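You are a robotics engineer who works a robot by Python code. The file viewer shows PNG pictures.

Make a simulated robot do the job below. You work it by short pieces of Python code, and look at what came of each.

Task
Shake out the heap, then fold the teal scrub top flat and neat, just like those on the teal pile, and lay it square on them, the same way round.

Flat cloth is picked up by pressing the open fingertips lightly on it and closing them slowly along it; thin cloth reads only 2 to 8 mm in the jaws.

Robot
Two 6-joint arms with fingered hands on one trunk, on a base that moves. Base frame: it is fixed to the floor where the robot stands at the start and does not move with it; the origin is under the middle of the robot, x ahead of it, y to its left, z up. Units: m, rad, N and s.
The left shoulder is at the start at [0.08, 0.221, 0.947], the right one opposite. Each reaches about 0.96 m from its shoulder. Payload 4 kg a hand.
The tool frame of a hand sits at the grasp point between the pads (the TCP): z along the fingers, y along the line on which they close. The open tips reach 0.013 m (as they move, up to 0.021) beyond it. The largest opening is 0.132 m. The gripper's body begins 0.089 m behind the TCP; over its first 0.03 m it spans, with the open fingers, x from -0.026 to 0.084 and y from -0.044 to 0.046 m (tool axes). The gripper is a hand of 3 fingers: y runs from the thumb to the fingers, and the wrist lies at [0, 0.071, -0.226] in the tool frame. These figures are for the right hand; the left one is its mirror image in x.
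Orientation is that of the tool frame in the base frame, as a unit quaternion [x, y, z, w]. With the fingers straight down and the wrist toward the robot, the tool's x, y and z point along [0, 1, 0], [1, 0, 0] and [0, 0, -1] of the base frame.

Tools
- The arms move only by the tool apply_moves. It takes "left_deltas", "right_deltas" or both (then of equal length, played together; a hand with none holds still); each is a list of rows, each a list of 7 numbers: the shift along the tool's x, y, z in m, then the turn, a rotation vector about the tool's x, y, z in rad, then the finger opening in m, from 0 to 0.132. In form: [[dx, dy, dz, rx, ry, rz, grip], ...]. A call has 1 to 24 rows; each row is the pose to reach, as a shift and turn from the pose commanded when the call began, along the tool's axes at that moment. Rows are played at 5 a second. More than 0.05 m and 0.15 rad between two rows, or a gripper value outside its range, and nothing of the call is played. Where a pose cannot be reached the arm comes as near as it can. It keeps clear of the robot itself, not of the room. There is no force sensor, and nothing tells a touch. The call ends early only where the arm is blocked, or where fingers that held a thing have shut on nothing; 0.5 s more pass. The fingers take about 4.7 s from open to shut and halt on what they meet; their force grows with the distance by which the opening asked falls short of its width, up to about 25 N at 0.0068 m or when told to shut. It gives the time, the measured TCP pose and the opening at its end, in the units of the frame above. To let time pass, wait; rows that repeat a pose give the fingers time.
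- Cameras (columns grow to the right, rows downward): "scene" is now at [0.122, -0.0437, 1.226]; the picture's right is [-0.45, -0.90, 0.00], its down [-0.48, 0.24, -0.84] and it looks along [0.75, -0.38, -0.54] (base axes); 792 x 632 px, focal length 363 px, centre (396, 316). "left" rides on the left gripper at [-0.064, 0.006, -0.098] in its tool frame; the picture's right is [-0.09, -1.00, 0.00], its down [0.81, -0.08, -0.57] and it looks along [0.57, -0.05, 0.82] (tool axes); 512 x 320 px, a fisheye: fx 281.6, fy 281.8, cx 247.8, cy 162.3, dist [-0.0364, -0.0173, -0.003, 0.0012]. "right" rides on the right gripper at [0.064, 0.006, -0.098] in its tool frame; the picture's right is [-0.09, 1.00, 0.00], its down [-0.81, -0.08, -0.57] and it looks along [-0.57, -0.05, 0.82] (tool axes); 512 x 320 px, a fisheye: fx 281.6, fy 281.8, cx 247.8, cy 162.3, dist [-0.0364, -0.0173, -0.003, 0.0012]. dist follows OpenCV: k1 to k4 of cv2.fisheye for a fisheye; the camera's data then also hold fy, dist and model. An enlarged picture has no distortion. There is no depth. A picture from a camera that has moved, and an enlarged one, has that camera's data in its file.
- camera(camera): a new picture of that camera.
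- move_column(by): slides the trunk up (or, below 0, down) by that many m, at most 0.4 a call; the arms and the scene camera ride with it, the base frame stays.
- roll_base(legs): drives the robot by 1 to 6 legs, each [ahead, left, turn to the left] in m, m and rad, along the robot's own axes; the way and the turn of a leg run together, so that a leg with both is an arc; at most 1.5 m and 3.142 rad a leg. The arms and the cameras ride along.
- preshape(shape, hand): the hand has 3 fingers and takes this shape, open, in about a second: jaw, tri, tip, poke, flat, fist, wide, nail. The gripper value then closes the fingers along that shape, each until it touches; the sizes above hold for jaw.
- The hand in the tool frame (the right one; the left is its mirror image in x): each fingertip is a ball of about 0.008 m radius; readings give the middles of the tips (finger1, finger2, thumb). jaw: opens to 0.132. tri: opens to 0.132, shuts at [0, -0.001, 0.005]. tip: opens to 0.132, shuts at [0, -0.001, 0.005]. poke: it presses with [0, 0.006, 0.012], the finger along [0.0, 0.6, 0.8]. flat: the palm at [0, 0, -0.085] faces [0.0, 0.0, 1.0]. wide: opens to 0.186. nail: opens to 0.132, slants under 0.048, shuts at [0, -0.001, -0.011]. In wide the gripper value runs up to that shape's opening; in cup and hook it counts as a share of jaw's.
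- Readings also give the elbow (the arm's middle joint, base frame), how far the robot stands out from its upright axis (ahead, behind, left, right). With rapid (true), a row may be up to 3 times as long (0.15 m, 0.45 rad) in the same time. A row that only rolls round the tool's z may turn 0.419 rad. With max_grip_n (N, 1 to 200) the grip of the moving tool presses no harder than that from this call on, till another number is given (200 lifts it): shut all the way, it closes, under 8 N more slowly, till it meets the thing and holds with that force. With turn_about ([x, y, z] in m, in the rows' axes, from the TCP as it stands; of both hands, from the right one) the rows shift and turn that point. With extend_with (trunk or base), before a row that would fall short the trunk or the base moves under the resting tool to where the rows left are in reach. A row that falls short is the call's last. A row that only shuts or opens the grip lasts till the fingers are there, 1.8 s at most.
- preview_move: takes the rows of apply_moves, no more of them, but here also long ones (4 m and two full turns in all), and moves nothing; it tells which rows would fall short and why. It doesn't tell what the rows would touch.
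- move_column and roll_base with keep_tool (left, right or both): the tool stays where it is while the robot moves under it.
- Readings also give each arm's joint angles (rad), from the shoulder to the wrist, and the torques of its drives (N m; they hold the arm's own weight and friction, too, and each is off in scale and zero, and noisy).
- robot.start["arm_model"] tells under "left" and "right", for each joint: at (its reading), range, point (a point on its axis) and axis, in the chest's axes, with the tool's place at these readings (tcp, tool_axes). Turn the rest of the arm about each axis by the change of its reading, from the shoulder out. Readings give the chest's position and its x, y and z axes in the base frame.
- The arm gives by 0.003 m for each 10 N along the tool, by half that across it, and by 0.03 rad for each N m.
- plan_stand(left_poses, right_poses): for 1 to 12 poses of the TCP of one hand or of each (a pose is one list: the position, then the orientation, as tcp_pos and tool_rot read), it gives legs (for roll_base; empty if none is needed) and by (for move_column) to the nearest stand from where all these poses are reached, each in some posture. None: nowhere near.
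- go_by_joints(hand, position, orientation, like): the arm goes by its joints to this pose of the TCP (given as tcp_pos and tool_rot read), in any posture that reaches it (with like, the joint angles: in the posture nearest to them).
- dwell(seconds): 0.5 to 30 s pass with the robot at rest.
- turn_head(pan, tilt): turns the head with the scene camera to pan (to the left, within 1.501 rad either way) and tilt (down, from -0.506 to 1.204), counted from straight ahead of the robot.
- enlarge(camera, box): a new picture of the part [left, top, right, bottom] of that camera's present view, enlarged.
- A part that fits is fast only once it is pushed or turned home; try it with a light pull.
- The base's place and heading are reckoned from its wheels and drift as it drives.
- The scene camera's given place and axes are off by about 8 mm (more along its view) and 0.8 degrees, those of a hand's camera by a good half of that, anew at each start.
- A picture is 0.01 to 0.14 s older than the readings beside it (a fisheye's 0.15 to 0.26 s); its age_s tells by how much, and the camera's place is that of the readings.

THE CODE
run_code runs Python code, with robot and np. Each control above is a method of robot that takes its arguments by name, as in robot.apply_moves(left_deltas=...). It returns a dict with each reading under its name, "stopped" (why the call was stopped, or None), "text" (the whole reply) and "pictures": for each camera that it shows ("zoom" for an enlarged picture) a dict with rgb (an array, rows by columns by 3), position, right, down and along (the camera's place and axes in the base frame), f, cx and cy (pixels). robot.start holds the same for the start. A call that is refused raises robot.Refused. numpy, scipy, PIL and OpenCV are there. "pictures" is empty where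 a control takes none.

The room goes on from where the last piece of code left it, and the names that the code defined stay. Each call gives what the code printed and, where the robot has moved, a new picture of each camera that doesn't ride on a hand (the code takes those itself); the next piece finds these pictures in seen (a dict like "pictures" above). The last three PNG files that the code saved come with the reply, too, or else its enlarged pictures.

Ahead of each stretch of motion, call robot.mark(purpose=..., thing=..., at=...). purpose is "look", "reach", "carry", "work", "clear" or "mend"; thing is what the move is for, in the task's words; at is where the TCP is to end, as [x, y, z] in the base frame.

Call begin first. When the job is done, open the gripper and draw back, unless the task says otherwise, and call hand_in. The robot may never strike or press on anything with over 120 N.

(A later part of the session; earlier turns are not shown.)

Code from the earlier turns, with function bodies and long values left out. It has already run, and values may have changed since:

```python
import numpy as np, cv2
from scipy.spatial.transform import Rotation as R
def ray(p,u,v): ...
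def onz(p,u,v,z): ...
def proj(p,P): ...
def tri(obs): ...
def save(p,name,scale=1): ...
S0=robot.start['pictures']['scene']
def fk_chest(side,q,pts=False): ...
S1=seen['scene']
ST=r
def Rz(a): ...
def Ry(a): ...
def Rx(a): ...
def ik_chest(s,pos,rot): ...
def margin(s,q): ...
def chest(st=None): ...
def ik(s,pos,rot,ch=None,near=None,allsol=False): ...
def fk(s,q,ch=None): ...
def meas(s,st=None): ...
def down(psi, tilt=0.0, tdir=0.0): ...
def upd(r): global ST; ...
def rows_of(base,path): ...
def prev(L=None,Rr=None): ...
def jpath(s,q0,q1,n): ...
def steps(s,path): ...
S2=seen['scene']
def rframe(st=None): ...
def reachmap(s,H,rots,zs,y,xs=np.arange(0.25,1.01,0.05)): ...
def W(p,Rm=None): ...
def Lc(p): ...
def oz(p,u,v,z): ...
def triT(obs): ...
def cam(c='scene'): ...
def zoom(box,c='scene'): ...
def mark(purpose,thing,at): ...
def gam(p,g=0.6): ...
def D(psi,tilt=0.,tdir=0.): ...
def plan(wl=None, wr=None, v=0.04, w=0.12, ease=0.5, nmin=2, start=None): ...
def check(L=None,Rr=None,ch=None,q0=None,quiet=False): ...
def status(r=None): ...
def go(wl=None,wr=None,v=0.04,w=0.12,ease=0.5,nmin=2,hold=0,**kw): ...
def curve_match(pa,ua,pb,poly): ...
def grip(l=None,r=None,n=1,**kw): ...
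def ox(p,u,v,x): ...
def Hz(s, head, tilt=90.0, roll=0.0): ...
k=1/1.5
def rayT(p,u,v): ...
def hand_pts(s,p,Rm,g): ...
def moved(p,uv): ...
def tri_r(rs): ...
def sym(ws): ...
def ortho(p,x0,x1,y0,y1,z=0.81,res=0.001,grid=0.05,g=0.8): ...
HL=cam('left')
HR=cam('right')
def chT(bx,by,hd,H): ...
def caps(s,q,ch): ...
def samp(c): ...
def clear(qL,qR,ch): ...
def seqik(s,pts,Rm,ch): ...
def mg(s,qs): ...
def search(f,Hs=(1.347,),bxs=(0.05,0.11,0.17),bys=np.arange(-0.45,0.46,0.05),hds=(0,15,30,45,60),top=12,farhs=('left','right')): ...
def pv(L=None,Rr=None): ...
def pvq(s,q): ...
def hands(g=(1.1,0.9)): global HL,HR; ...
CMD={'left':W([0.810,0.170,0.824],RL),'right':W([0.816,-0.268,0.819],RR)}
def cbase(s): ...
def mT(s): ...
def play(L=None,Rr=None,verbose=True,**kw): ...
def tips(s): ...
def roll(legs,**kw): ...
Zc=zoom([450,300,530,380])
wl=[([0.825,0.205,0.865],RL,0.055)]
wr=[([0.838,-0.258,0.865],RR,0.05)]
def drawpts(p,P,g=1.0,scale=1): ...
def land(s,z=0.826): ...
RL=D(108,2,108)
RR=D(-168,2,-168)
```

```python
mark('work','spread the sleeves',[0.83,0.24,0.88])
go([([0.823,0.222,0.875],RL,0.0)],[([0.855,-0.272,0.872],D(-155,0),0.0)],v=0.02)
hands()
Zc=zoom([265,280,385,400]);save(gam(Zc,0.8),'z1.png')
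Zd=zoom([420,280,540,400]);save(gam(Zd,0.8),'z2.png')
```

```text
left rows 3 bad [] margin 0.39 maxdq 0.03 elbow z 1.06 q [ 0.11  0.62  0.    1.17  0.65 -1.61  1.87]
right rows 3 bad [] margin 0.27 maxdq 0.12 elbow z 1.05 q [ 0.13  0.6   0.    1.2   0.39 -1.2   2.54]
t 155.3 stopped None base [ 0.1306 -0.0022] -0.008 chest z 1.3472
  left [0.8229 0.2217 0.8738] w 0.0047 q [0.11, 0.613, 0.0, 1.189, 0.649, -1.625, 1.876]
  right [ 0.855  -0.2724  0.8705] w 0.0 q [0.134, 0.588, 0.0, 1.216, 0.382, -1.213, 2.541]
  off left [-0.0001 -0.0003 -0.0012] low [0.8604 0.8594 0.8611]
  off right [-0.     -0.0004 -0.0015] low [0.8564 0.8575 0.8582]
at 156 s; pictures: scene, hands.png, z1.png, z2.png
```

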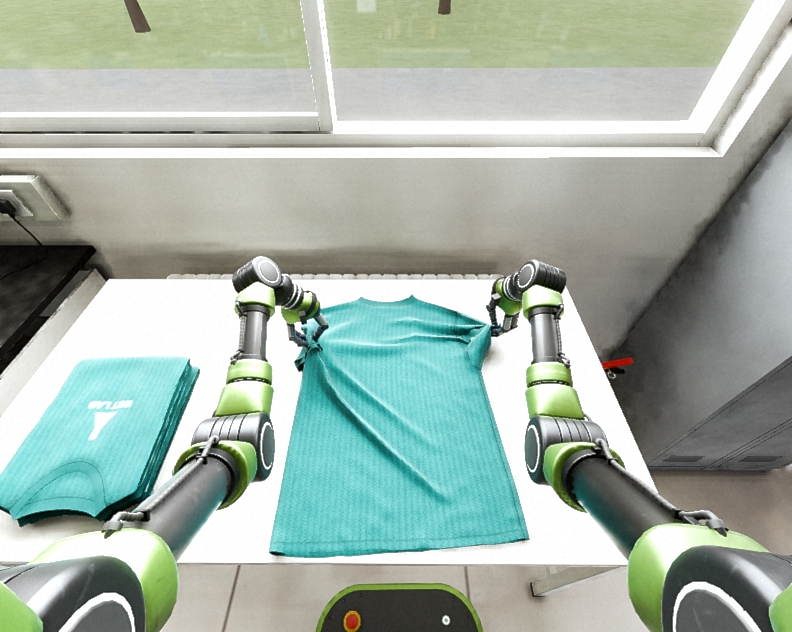

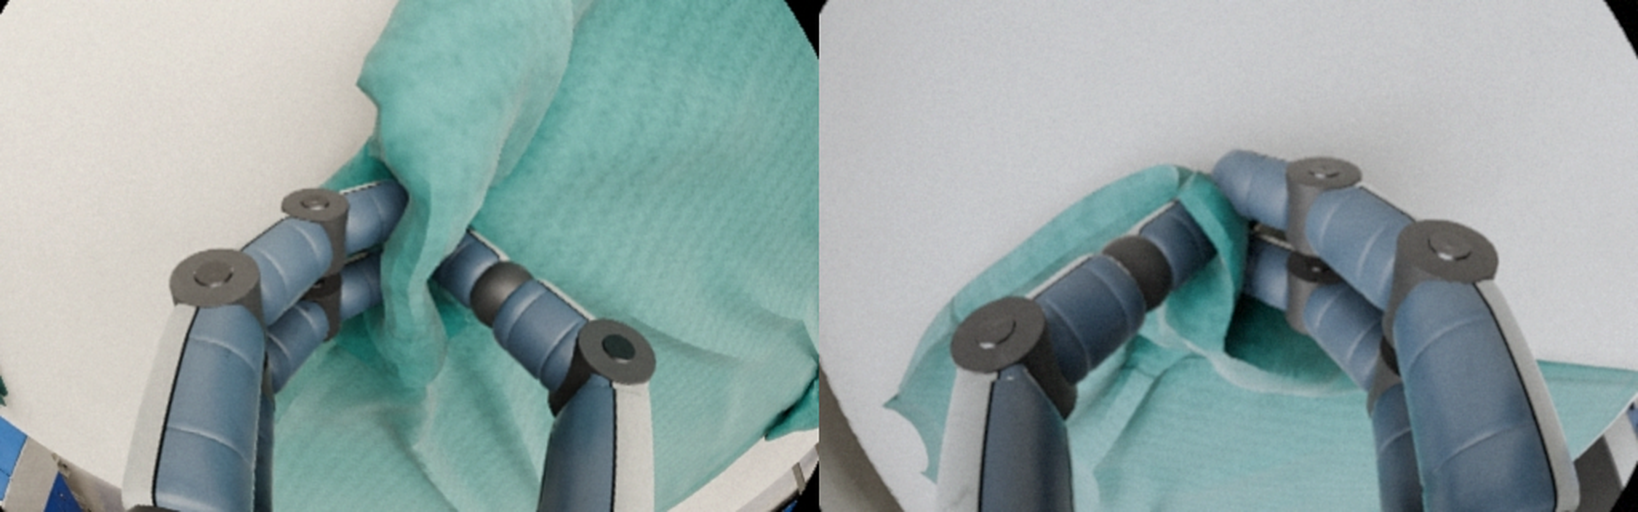

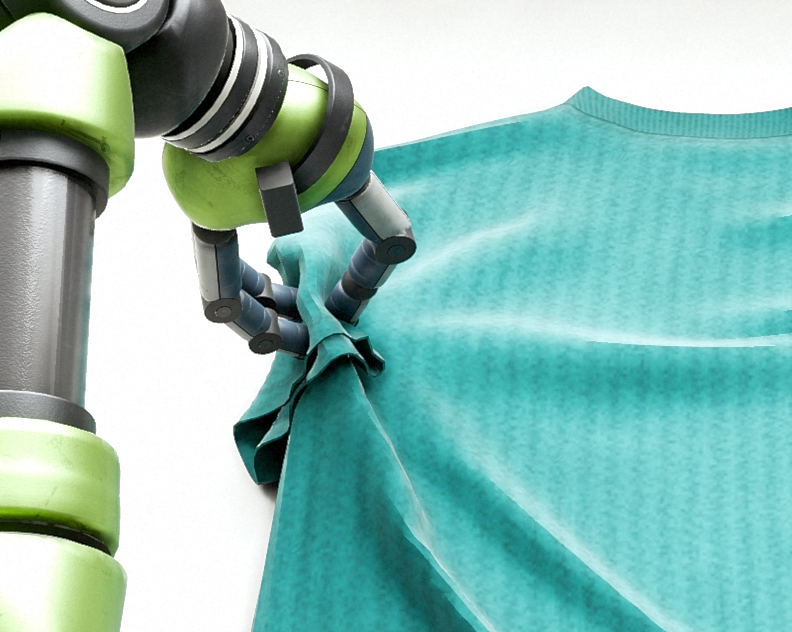

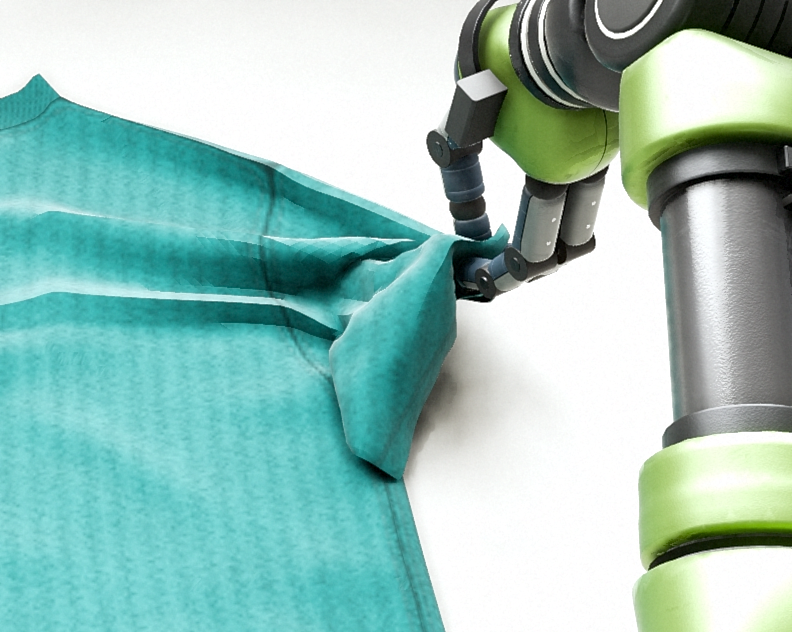

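```python
mark('mend','sleeves: set down and undo the pleats',[0.82,0.215,0.84])
RR=D(-160,2,-160)
go([([0.82,0.214,0.8395],RL,0.0)],[([0.862,-0.278,0.838],RR,0.0)],v=0.02)
grip(l=0.058,r=0.05)
go([([0.82,0.225,0.88],RL,0.058),([0.80,0.30,0.95],D(100,25,0),0.03)],[([0.86,-0.285,0.88],RR,0.05),([0.81,-0.33,0.95],D(-125,25,0),0.03)],v=0.03)
S9=cam()
Z=zoom([230,270,570,590]);save(ortho(Z,0.3,1.1,-0.42,0.42,z=0.81),'o.png')
ZsL=zoom([275,295,365,390]);ZsR=zoom([435,290,525,385]);save(np.hstack([gam(ZsL,0.9),gam(ZsR,0.9)]),'z1.png')
hands()
```

```text
left rows 2 bad [] margin 0.43 maxdq 0.05 elbow z 1.06 q [ 0.1   0.6   0.    1.11  0.65 -1.54  1.83]
right rows 2 bad [] margin 0.41 maxdq 0.09 elbow z 1.06 q [ 0.13  0.63  0.    1.05  0.33 -1.09  2.6 ]
t 156.8 stopped None base [ 0.1306 -0.0022] -0.008 chest z 1.3473
  left [0.8202 0.214  0.8402] w 0.0047 q [0.098, 0.592, 0.0, 1.127, 0.646, -1.546, 1.834]
  right [ 0.8618 -0.2777  0.8383] w 0.0 q [0.129, 0.62, 0.0, 1.073, 0.333, -1.107, 2.594]
  off left [ 0.0002 -0.      0.0007] low [0.8269 0.8257 0.8276]
  off right [-0.0002  0.0003  0.0003] low [0.8243 0.8255 0.8257]
t 157.9 stopped None base [ 0.1306 -0.0022] -0.008 chest z 1.3472
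  left [0.8204 0.2139 0.8395] w 0.0585 q [0.098, 0.59, 0.0, 1.127, 0.646, -1.546, 1.833]
  right [ 0.8619 -0.2778  0.8378] w 0.0511 q [0.129, 0.62, 0.0, 1.073, 0.333, -1.107, 2.594]
left rows 9 bad [] margin 0.31 maxdq 0.10 elbow z 1.02 q [ 0.31  0.4   0.    1.67  0.83 -1.69  1.55]
right rows 9 bad [] margin 0.38 maxdq 0.13 elbow z 1.01 q [ 0.34  0.38  0.    1.68  0.82 -1.43  1.85]
t 160.3 stopped None base [ 0.1306 -0.0022] -0.008 chest z 1.3472
  left [0.7992 0.3    0.9504] w 0.03 q [0.311, 0.4, 0.0, 1.684, 0.829, -1.698, 1.56]
  right [ 0.8098 -0.3294  0.9503] w 0.03 q [0.337, 0.374, 0.0, 1.688, 0.808, -1.429, 1.859]
  off left [-0.0008 -0.      0.0004] low [0.9414 0.9316 0.9406]
  off right [-0.0002  0.0006  0.0003] low [0.9368 0.9267 0.9448]
at 160 s; pictures: scene, o.png, z1.png, hands.png
```

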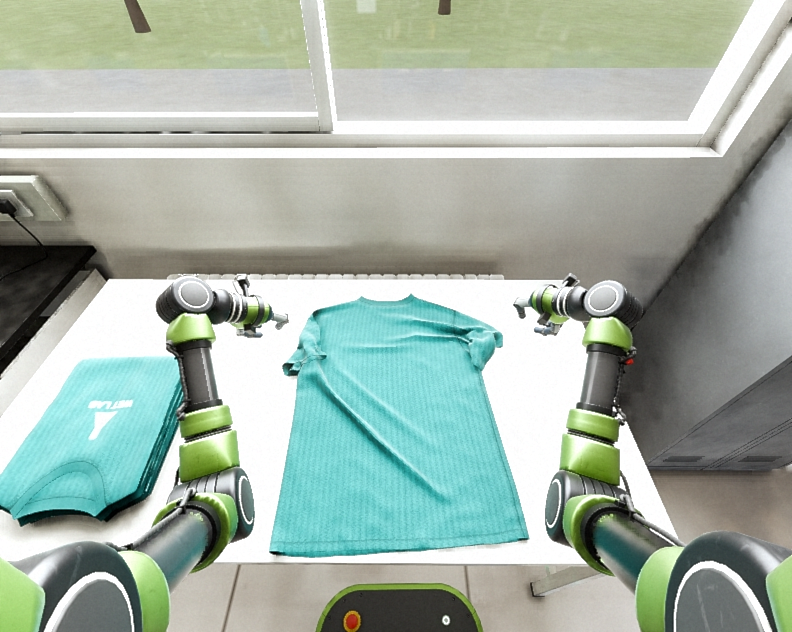

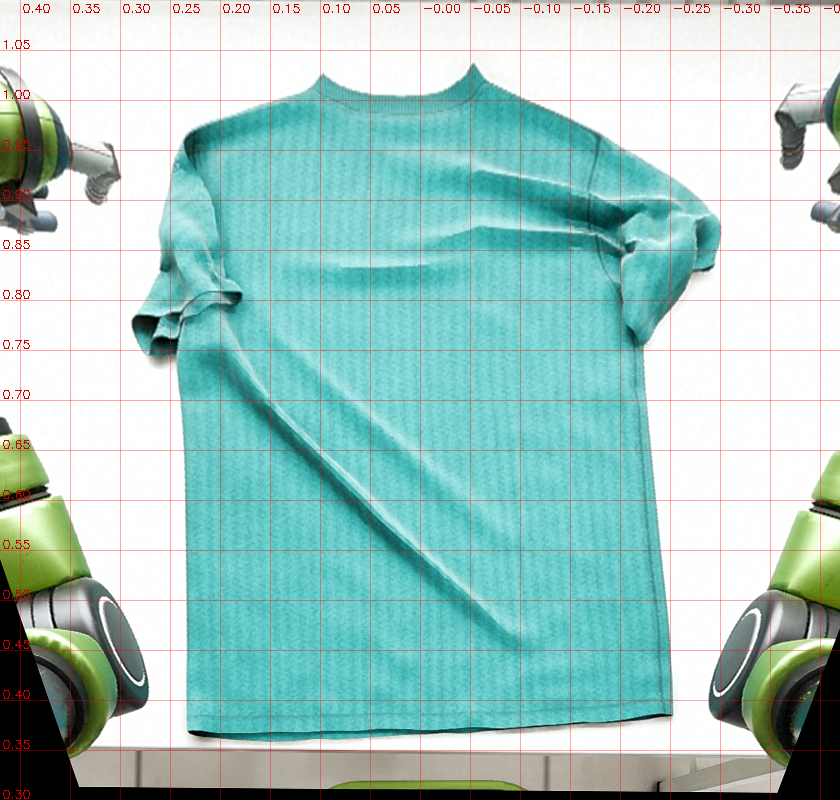

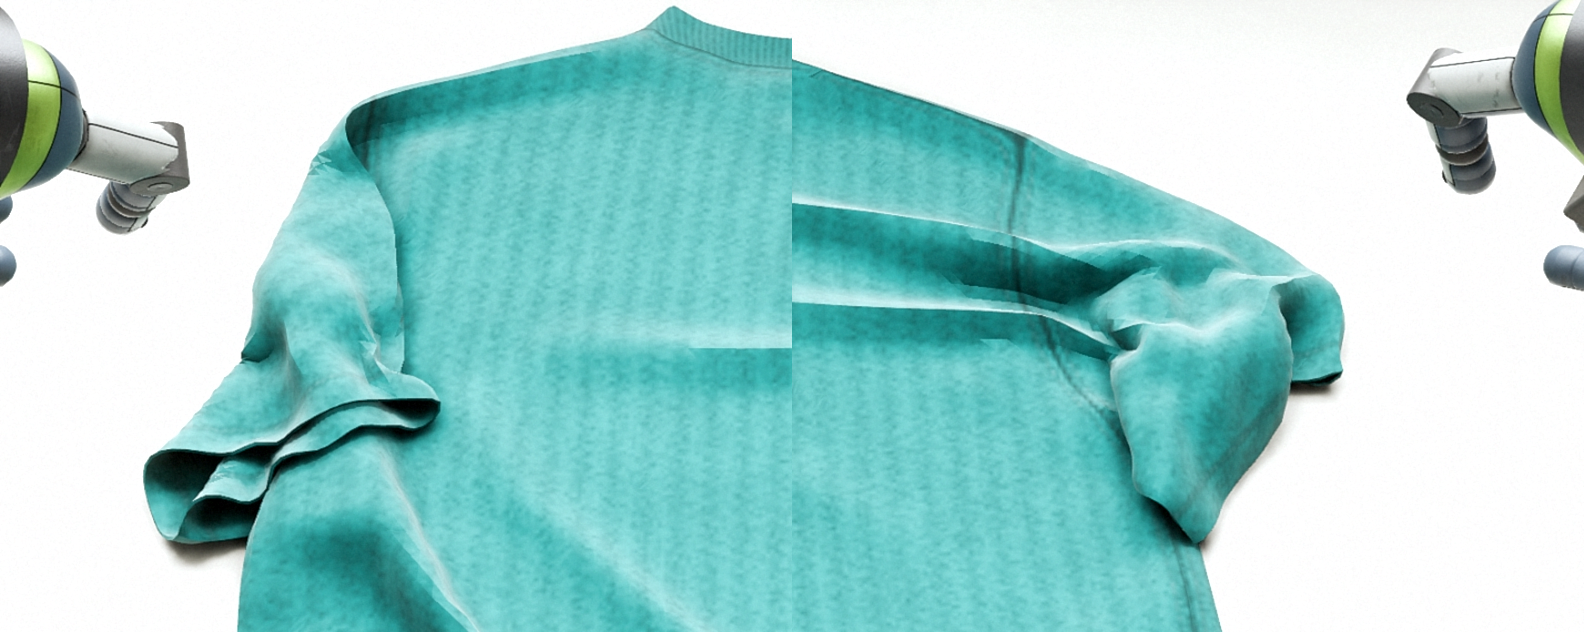

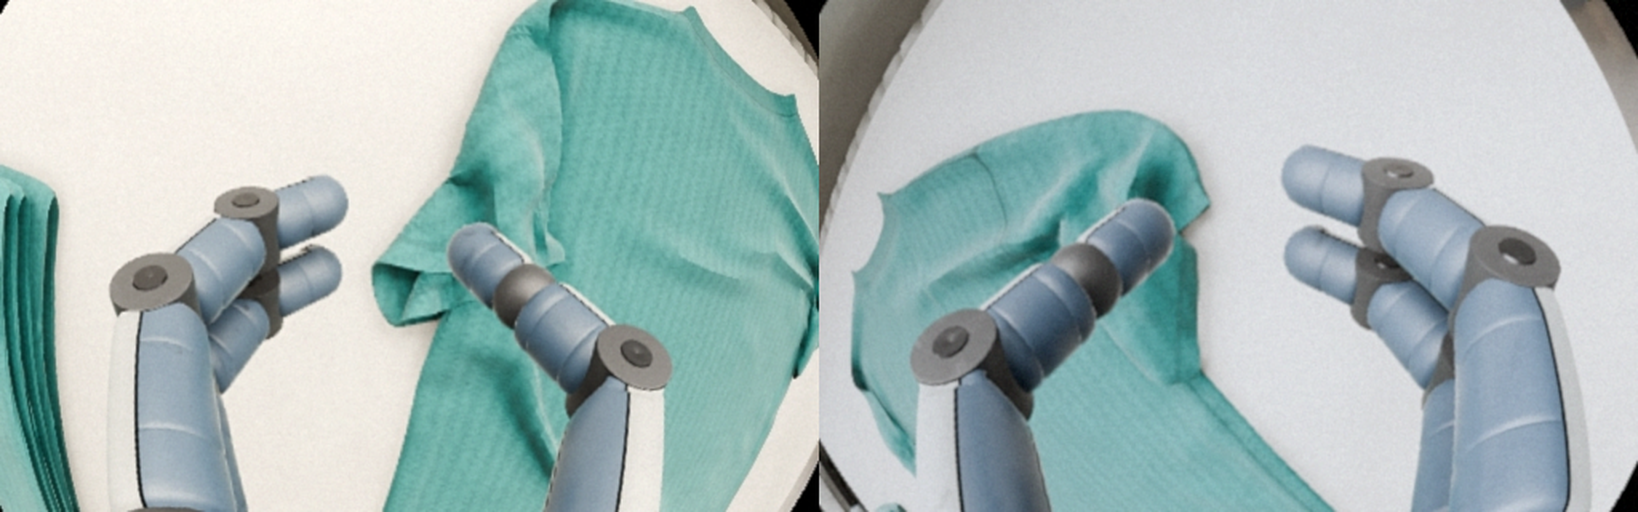

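```python
Za=zoom([150,85,350,235],'left');Zb=zoom([200,70,400,220],'right')
print(Za['rgb'].shape)
save(np.hstack([drawpts(Za,tips('left'),1.0,1.5),drawpts(Zb,tips('right'),0.9,1.5)]),'z0.png')
print(proj(Za,W(tips('left')))*1.5,proj(Zb,W(tips('right')))*1.5)
ZT=zoom([220,240,580,400]);save(drawpts(ZT,np.vstack([tips('left'),tips('right')]),1,2),'z1.png')
print(proj(ZT,W(np.vstack([tips('left'),tips('right')])))*2)
```

```text
(512, 512, 3)
[[188.9876 229.6909]
 [183.2109 402.4218]
 [568.5871 355.9012]] [[344.593  310.054 ]
 [344.4351 467.1359]
 [-15.5678 427.3484]]
[[ 159.6179  637.9682]
 [ 160.9536  681.2815]
 [ 247.4936  644.1877]
 [1423.5046  635.5545]
 [1401.4725  673.1939]
 [1337.7657  605.3378]]
at 160 s; pictures: z0.png, z1.png
```

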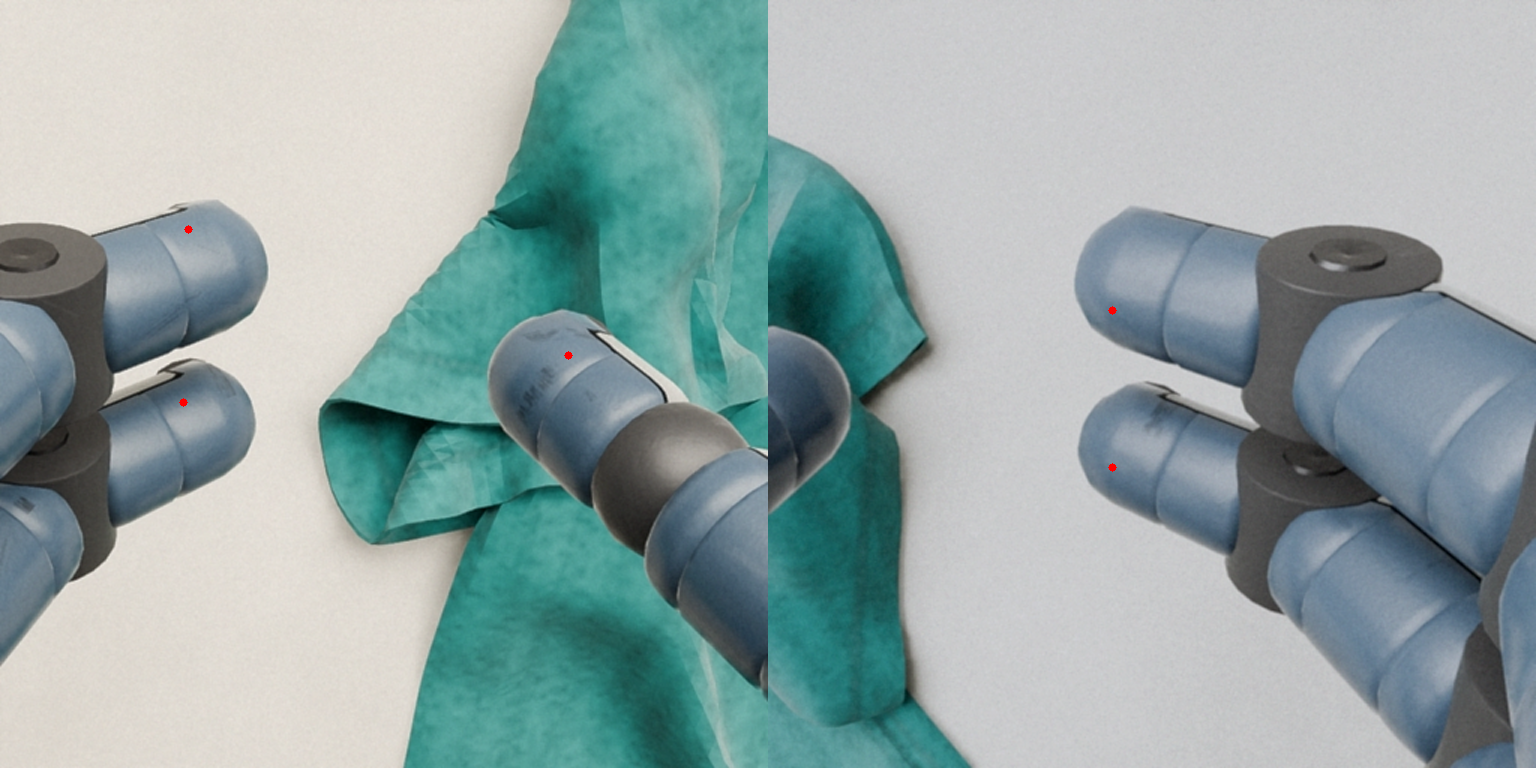

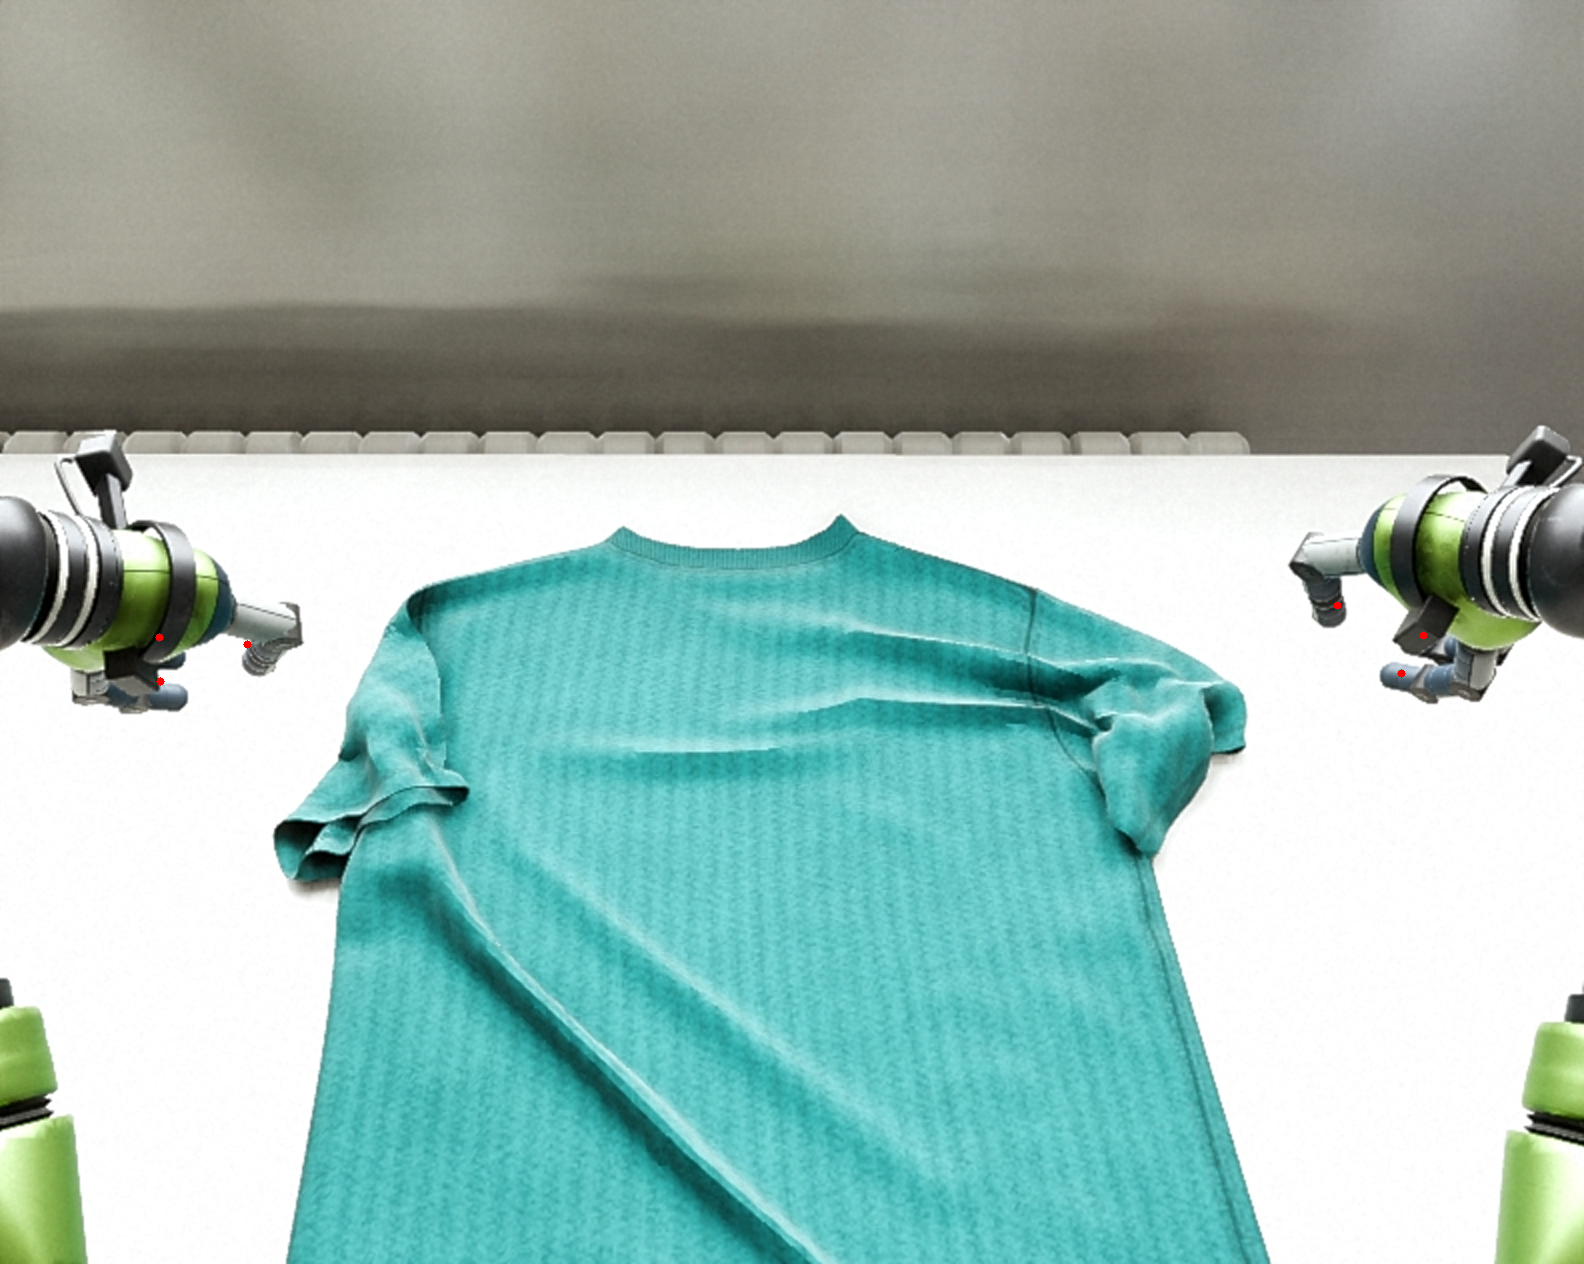

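```python
from scipy.optimize import least_squares
def fixp(p,c):
    A=np.stack([p['right'],p['down'],p['along']],1);U,_,Vt=np.linalg.svd(A);A=U@Vt
    B=A@R.from_rotvec(c[3:]).as_matrix();q=dict(p)
    q.update(position=np.array(p['position'])+A@c[:3],right=B[:,0],down=B[:,1],along=B[:,2]);return q
TLp=W(tips('left'));TRp=W(tips('right'))
known=[('s',ZT,TLp[1],(175/2,697/2)),('s',ZT,TLp[2],(259/2,663/2)),('s',ZT,TRp[1],(1393/2,676/2)),('s',ZT,TRp[2],(1330/2,613/2)),
 ('l',Za,TLp[0],(205*k,267*k)),('l',Za,TLp[1],(200*k,420*k)),('l',Za,TLp[2],(553*k,375*k)),
 ('r',Zb,TRp[0],(372*k,275*k)),('r',Zb,TRp[1],(367*k,443*k)),('r',Zb,TRp[2],(17*k,393*k))]
com=[([('l',Za,(320*k,408*k)),('s',ZT,(274/2,828/2))],None),
 ([('l',Za,(378*k,544*k)),('s',ZT,(297/2,880/2))],None),
 ([('l',HL,(692/1.6,7/1.6)),('r',HR,(34/1.6,270/1.6)),('s',ZT,(624/2,526/2))],None),
 ([('l',HL,(795/1.6,95/1.6)),('r',HR,(63/1.6,192/1.6)),('s',ZT,(841/2,514/2))],None),
 ([('r',Zb,(160*k,341*k)),('s',ZT,(1245/2,748/2))],0.828),
 ([('r',HR,(156/1.6,152/1.6)),('s',ZT,(1033/2,588/2))],0.835),
 ([('s',S0,(122,265)),('s',S1,(382,49)),('s',S2,(387,178))],0.823),
 ([('s',S1,(197,207)),('s',S2,(266,337))],0.823)]
def unpack(x): return dict(s=x[:6],l=x[6:12],r=x[12:18])
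X0=[tri([(p,*uv) for _,p,uv in o])[0] for o,_ in com]
def resid(x):
    C=unpack(x);r=[]
    for c,p,X,uv in known:
        d=np.linalg.norm(X-p['position']);r+=list((proj(fixp(p,C[c]),X)[0]-uv)/p['f']*d/(0.0015 if c=='s' else 0.0008))
    for i,(o,z) in enumerate(com):
        X=x[18+3*i:21+3*i]
        for c,p,uv in o: r+=list((proj(fixp(p,C[c]),X)[0]-uv)/p['f']/0.003)
        if z: r.append((X[2]-z)/(0.001 if z==0.823 else 0.004))
    r+=list(C['s']/[0.008,0.008,0.014,0.014,0.014,0.014])
    for c in 'lr': r+=list(C[c]/[0.004,0.004,0.006,0.008,0.008,0.008])
    return np.array(r)
sol=least_squares(resid,np.concatenate([np.zeros(18),np.ravel(X0)]));CAL=unpack(sol.x)
print(CAL,np.round(sol.fun,1));print(Lc(sol.x[18:].reshape(-1,3)))
```

```text
{'s': array([-0.0043,  0.0015, -0.0158,  0.0094,  0.0031,  0.0095]), 'l': array([-0.0004, -0.0023, -0.0096,  0.0023,  0.0023, -0.0002]), 'r': array([-0.0039,  0.0037, -0.0004, -0.0031,  0.0032, -0.0036])} [-0.   0.4  0.3 -0.8  0.1  0.9 -0.  -0.2 -0.1 -0.6 -0.5  0.1  0.3  0.5  0.2  0.5  0.3 -0.9 -0.9  0.4  0.3 -0.1 -1.2  0.5 -0.1  0.   0.4 -0.2  0.1  0.1  0.2
 -0.1 -0.4 -0.3 -0.  -0.2 -0.   0.2  0.6  0.1 -0.  -0.   0.   0.1  0.1  0.2  0.1 -0.1 -0.7 -0.1  0.8  0.1  0.  -0.3 -1.2  0.1  0.  -0.4 -0.2  0.6  0.1 -0.1
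 -0.5  0.2 -1.1  0.7  0.2  0.7 -0.1 -0.6 -1.6  0.3  0.3 -0.  -1.   0.9 -0.1 -0.4  0.4 -0.5]
[[ 0.7731  0.2928  0.8334]
 [ 0.7409  0.27    0.831 ]
 [ 1.0276  0.0991  0.8265]
 [ 1.021  -0.054   0.8394]
 [ 0.8244 -0.2901  0.8283]
 [ 0.9573 -0.1763  0.8345]
 [ 1.1045  0.9279  0.823 ]
 [ 0.3535  0.9368  0.8229]]
at 160 s; pictures: none, as the robot has not moved
```

```python
CK={'scene':'s','left':'l','right':'r'}
def cam(c='scene'): return fixp(robot.camera(camera=c)['pictures'][c],CAL[CK[c]])
def zoom(box,c='scene'):
    p=robot.enlarge(camera=c,box=[int(b) for b in box])['pictures']['zoom']
    if c=='scene': return fixp(p,CAL['s'])
    q=robot.camera(camera=c)['pictures'][c];f=fixp(q,CAL[CK[c]])
    A=np.stack([q['right'],q['down'],q['along']],1);B=np.stack([f['right'],f['down'],f['along']],1);M=B@np.linalg.inv(A)
    p=dict(p);p.update(position=f['position'],right=M@p['right'],down=M@p['down'],along=M@p['along']);return p
print({a:b for a,b in Za.items() if a!='rgb'},{a:b for a,b in HL.items() if a!='rgb'})
ZsL=zoom([290,325,350,385]);Za=zoom([290,100,400,210],'left')
save(np.hstack([gam(ZsL,0.9),cv2.resize(gam(Za,1.1),(632,632))]),'z0.png')
ZsR=zoom([460,305,520,380]);Zb=zoom([150,50,290,190],'right')
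save(np.hstack([gam(ZsR,0.9),cv2.resize(gam(Zb,0.9),(632,632))]),'z1.png')
```

```text
{'position': array([ 0.8453, -0.299 ,  1.0658]), 'right': array([-0.0028, -0.9937,  0.112 ]), 'down': array([-0.982 ,  0.0239,  0.187 ]), 'along': array([-0.1886, -0.1094, -0.9759]), 'f': 665.3, 'cx': 249.4, 'cy': 262.0, 'age_s': 0.241} {'position': array([ 0.8453, -0.299 ,  1.0658]), 'right': array([-0.0028, -0.9937,  0.112 ]), 'down': array([-0.982 ,  0.0239,  0.187 ]), 'along': array([-0.1886, -0.1094, -0.9759]), 'f': 281.6, 'cx': 247.8, 'cy': 162.3, 'fy': 281.8, 'dist': array([-0.0364, -0.0173, -0.003 ,  0.0012]), 'model': 'fisheye', 'age_s': 0.241}
at 160 s; pictures: z0.png, z1.png
```

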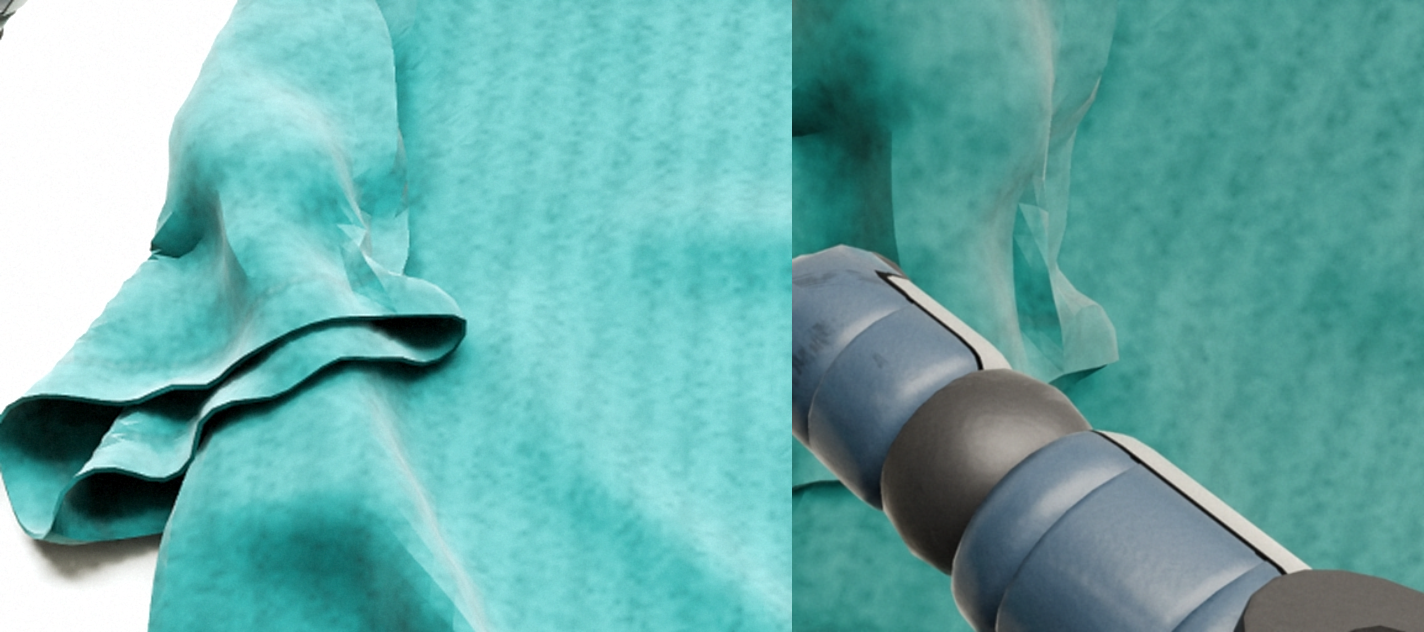

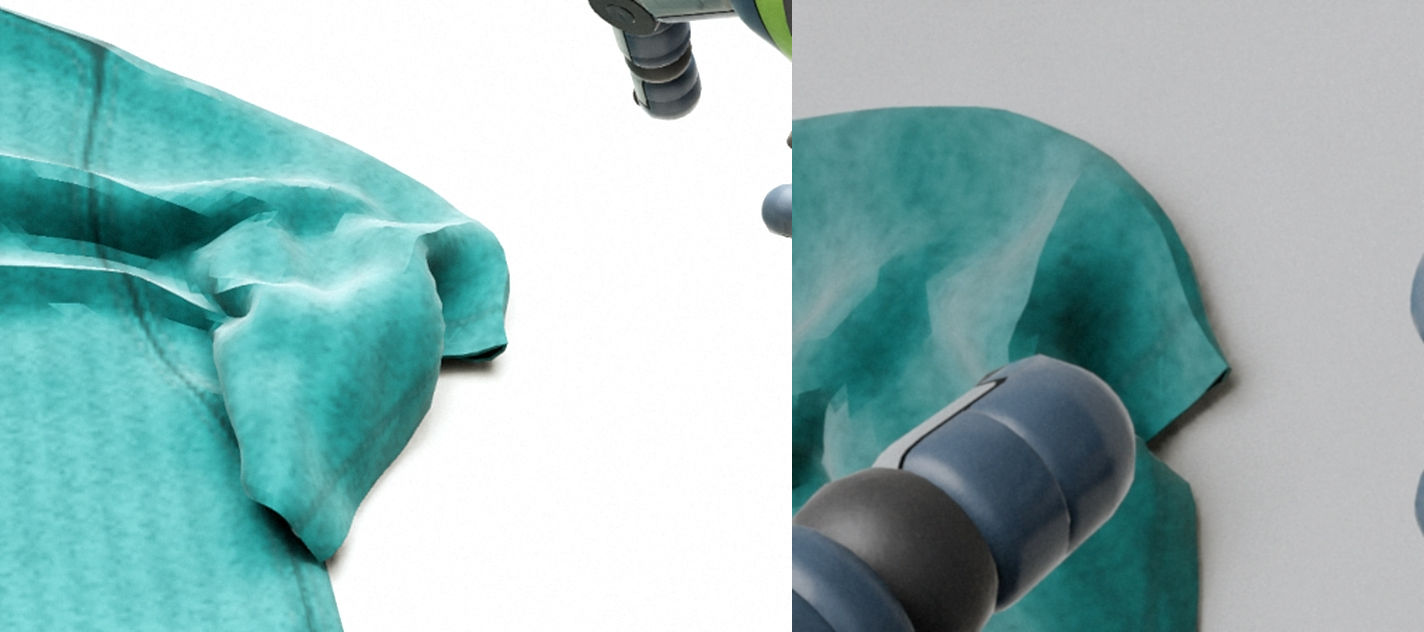

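```python
kk=512/632
def zoom(box,c='scene'): return fixp(robot.enlarge(camera=c,box=[int(b) for b in box])['pictures']['zoom'],CAL[CK[c]])
print('ear tip',triT([(ZsL,465,321),(Za,(1118-792)*kk,361*kk)]))
print('ear notch',triT([(ZsL,405,274),(Za,(1058-792)*kk,265*kk)]))
print('ear kink',triT([(ZsL,340,224),(Za,(1018-792)*kk,204*kk)]))
print('left kink',triT([(ZsL,152,252),(Za,1*kk,135*kk)]))
print('R tip',triT([(ZsR,507,345),(Zb,(1229-792)*kk,369*kk)]))
print('R bend',triT([(ZsR,472,219),(Zb,(1085-792)*kk,170*kk)]))
print('R notch',triT([(ZsR,442,355),(Zb,(1147-792)*kk,440*kk)]))
print('R low',oz(ZsR,328,560,0.835),oz(ZsR,225,395,0.828))
for uv in [(1000,110),(1100,150),(1160,205),(1200,280)]: print(oz(Zb,(uv[0]-792)*kk,uv[1]*kk,0.832))
```

```text
ear tip (array([0.8015, 0.1795, 0.8326]), array([0.0001, 0.0001]))
ear notch (array([0.8168, 0.1965, 0.8316]), array([0.0003, 0.0003]))
ear kink (array([0.8256, 0.2123, 0.8412]), array([0.0002, 0.0002]))
left kink (array([0.8254, 0.2577, 0.8351]), array([0.0036, 0.0036]))
R tip (array([ 0.8252, -0.2906,  0.8296]), array([0.0001, 0.0001]))
R bend (array([ 0.8767, -0.2903,  0.8295]), array([0.0005, 0.0005]))
R notch (array([ 0.8223, -0.2677,  0.831 ]), array([0.0017, 0.0017]))
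R low [ 0.7425 -0.2179  0.835 ] [ 0.8087 -0.1983  0.828 ]
[ 0.8965 -0.2841  0.832 ]
[ 0.8766 -0.2966  0.832 ]
[ 0.8601 -0.3001  0.832 ]
[ 0.8431 -0.2977  0.832 ]
at 160 s; pictures: none, as the robot has not moved
```

```python
def tcp_for_thumb(P,Rm,g): return np.array(P,float)+[0,0,0.008]-Rm@[0,-(g/2+0.008),0.004]
RL=D(92,28,92);gL=0.03;RR=D(-168,2,-168);gR=0.014
pL=lambda x,y,z:tcp_for_thumb([x,y,z],RL,gL)
mark('work','smooth the sleeves out',[0.86,0.35,0.845])
wl=[(pL(0.806,0.187,0.865),RL,gL),(pL(0.807,0.188,0.8265),RL,gL)]
wr=[([0.846,-0.286,0.87],RR,gR),([0.846,-0.285,0.8365],RR,gR)]
L,Rr=plan(wl,wr,v=0.025);check(L,Rr)
L2,R2=plan([(pL(0.865,0.335,0.825),RL,gL)],[([0.88,-0.33,0.836],D(-115,2,-115),gR)],start={'left':L[-1],'right':Rr[-1]});check(L2,R2)
play(L,Rr);hands();print(tips('left'),tips('right'))
```

```text
left rows 10 bad [] margin 0.21 maxdq 0.11 elbow z 1.02 q [-0.09  0.63  0.    1.09  0.21 -1.69  1.73]
right rows 10 bad [] margin 0.23 maxdq 0.13 elbow z 1.02 q [ 0.13  0.57  0.    1.15  0.24 -1.09  2.76]
left rows 9 bad [] margin 0.32 maxdq 0.62 elbow z 1.07 q [ 0.14  0.91  0.    0.57  0.21 -1.5   1.45]
right rows 9 bad [] margin 0.24 maxdq 0.80 elbow z 1.06 q [ 0.25  1.03  0.    0.28  0.7  -1.25  1.55]
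t 162.9 stopped None base [ 0.1306 -0.0022] -0.008 chest z 1.3473
  left [0.8067 0.2063 0.8489] w 0.03 q [-0.091, 0.627, 0.0, 1.108, 0.208, -1.702, 1.74]
  right [ 0.8454 -0.2853  0.8366] w 0.0137 q [0.129, 0.56, 0.0, 1.173, 0.237, -1.11, 2.754]
  off left [ 0.0003 -0.0002  0.0001] low [0.8467 0.8476 0.8259]
  off right [-0.0006 -0.0003  0.0001] low [0.8244 0.8245 0.8243]
[[0.8182 0.2283 0.8547]
 [0.7941 0.2281 0.8556]
 [0.8076 0.1867 0.8339]] [[ 0.8335 -0.3007  0.8324]
 [ 0.828  -0.2764  0.8325]
 [ 0.8611 -0.2822  0.8323]]
at 163 s; pictures: scene, hands.png
```

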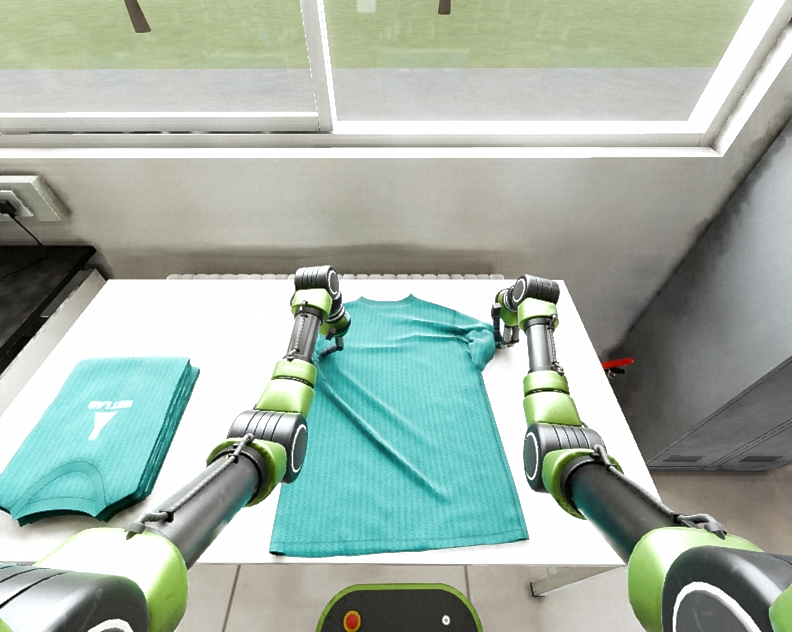

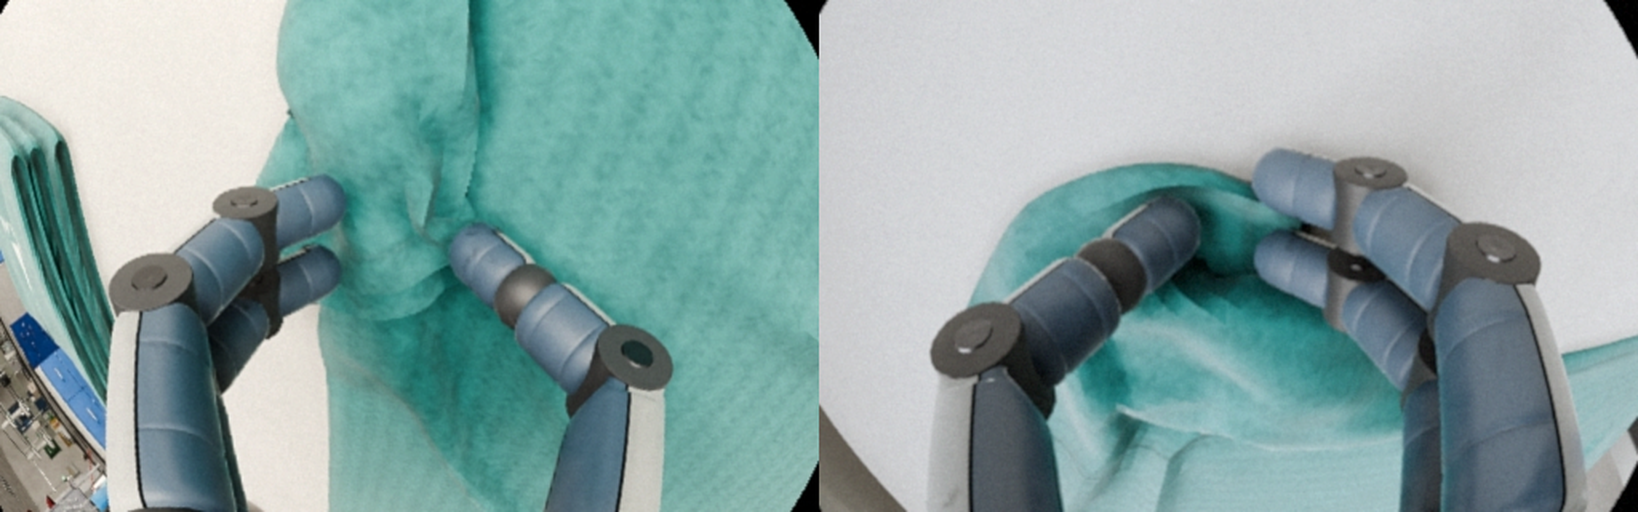

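```python
go([(pL(0.807,0.19,0.8255),RL,gL),(pL(0.825,0.255,0.8255),RL,gL)],[([0.846,-0.286,0.8355],RR,gR),([0.872,-0.322,0.8355],D(-140,2,-140),gR)],v=0.012,w=0.08)
hands()
Z=zoom([230,270,570,450]);save(gam(Z,0.9),'z0.png',1.5)
```

```text
left rows 8 bad [] margin 0.31 maxdq 0.02 elbow z 1.07 q [ 0.02  0.68  0.    1.    0.21 -1.67  1.61]
right rows 8 bad [] margin 0.28 maxdq 0.10 elbow z 1.05 q [ 0.22  0.76  0.    0.82  0.56 -1.19  2.1 ]
t 165.3 stopped None base [ 0.1306 -0.0022] -0.008 chest z 1.3472
  left [0.8249 0.2734 0.8479] w 0.0296 q [0.023, 0.674, 0.0, 1.023, 0.213, -1.682, 1.611]
  right [ 0.8719 -0.322   0.8365] w 0.016 q [0.223, 0.745, 0.0, 0.846, 0.56, -1.206, 2.114]
  off left [ 0.0005 -0.      0.0001] low [0.8457 0.8463 0.825 ]
  off right [-0.0001  0.      0.001 ] low [0.8241 0.8243 0.8233]
at 166 s; pictures: scene, hands.png, z0.png
```

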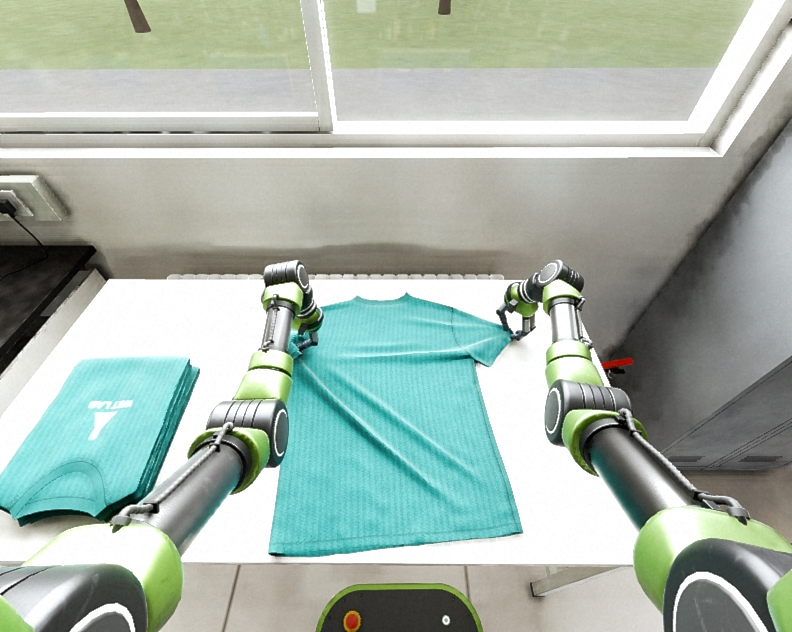

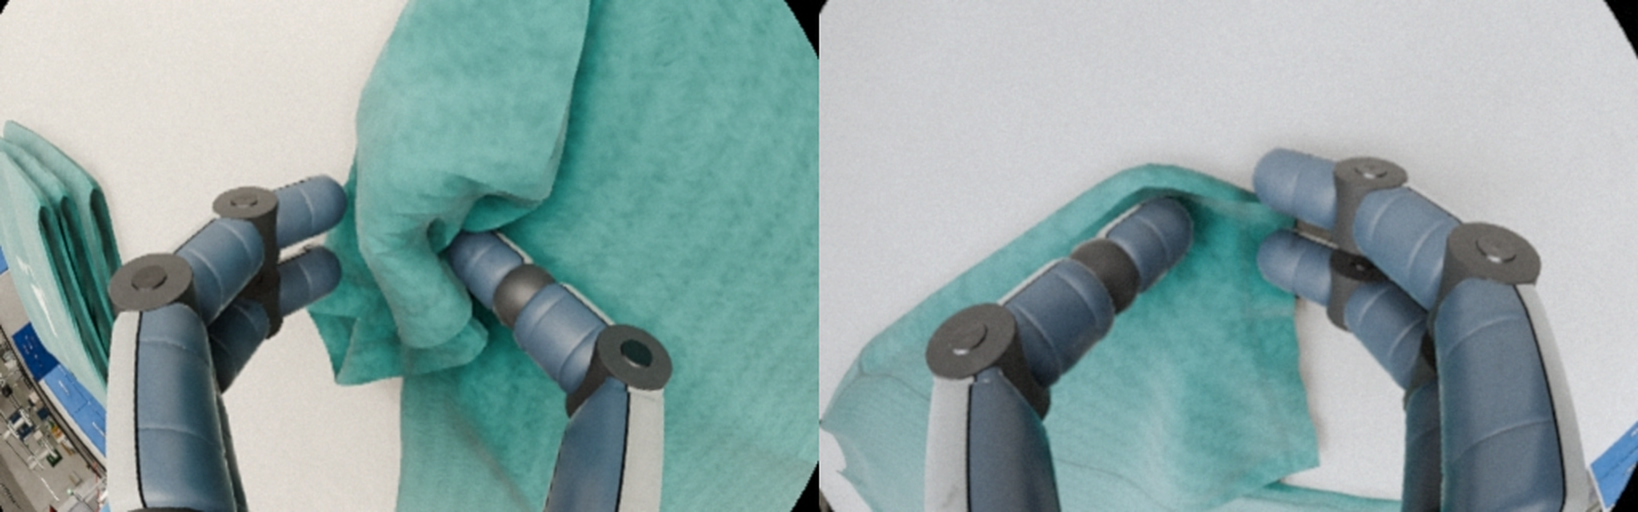

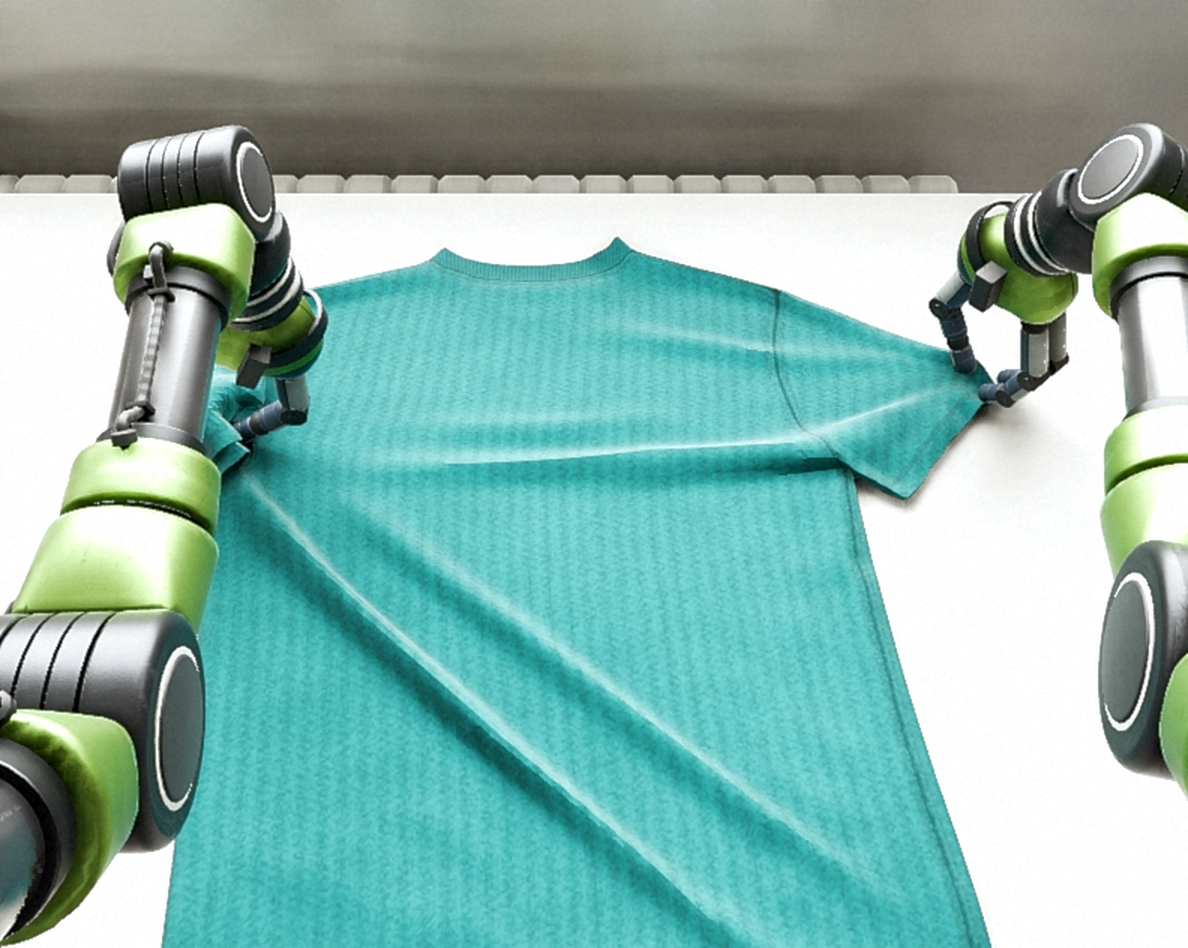

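```python
p=Lc(CMD['left'][0])
L=[(*W(p+[0,0,0.003],RL),0.03)]+[(*W(p+[0.002,-0.002,0.004],RL),0.0)]*8
play(L,None);print(ST['left_fingertips'])
hands()
```

```text
t 168.0 stopped None base [ 0.1306 -0.0022] -0.008 chest z 1.3472
  left [0.8265 0.2715 0.8515] w 0.0 q [0.019, 0.686, 0.0, 1.012, 0.211, -1.691, 1.616]
  right [ 0.8723 -0.3224  0.8365] w 0.0144 q [0.223, 0.744, 0.0, 0.848, 0.56, -1.206, 2.114]
  off left [ 0.0001  0.0001 -0.0003] low [0.8404 0.8403 0.8353]
[[-0.012, 0.0045, 0.0059], [0.0116, 0.0037, 0.0056], [0.0006, -0.0101, 0.0039]]
at 168 s; pictures: scene, hands.png
```

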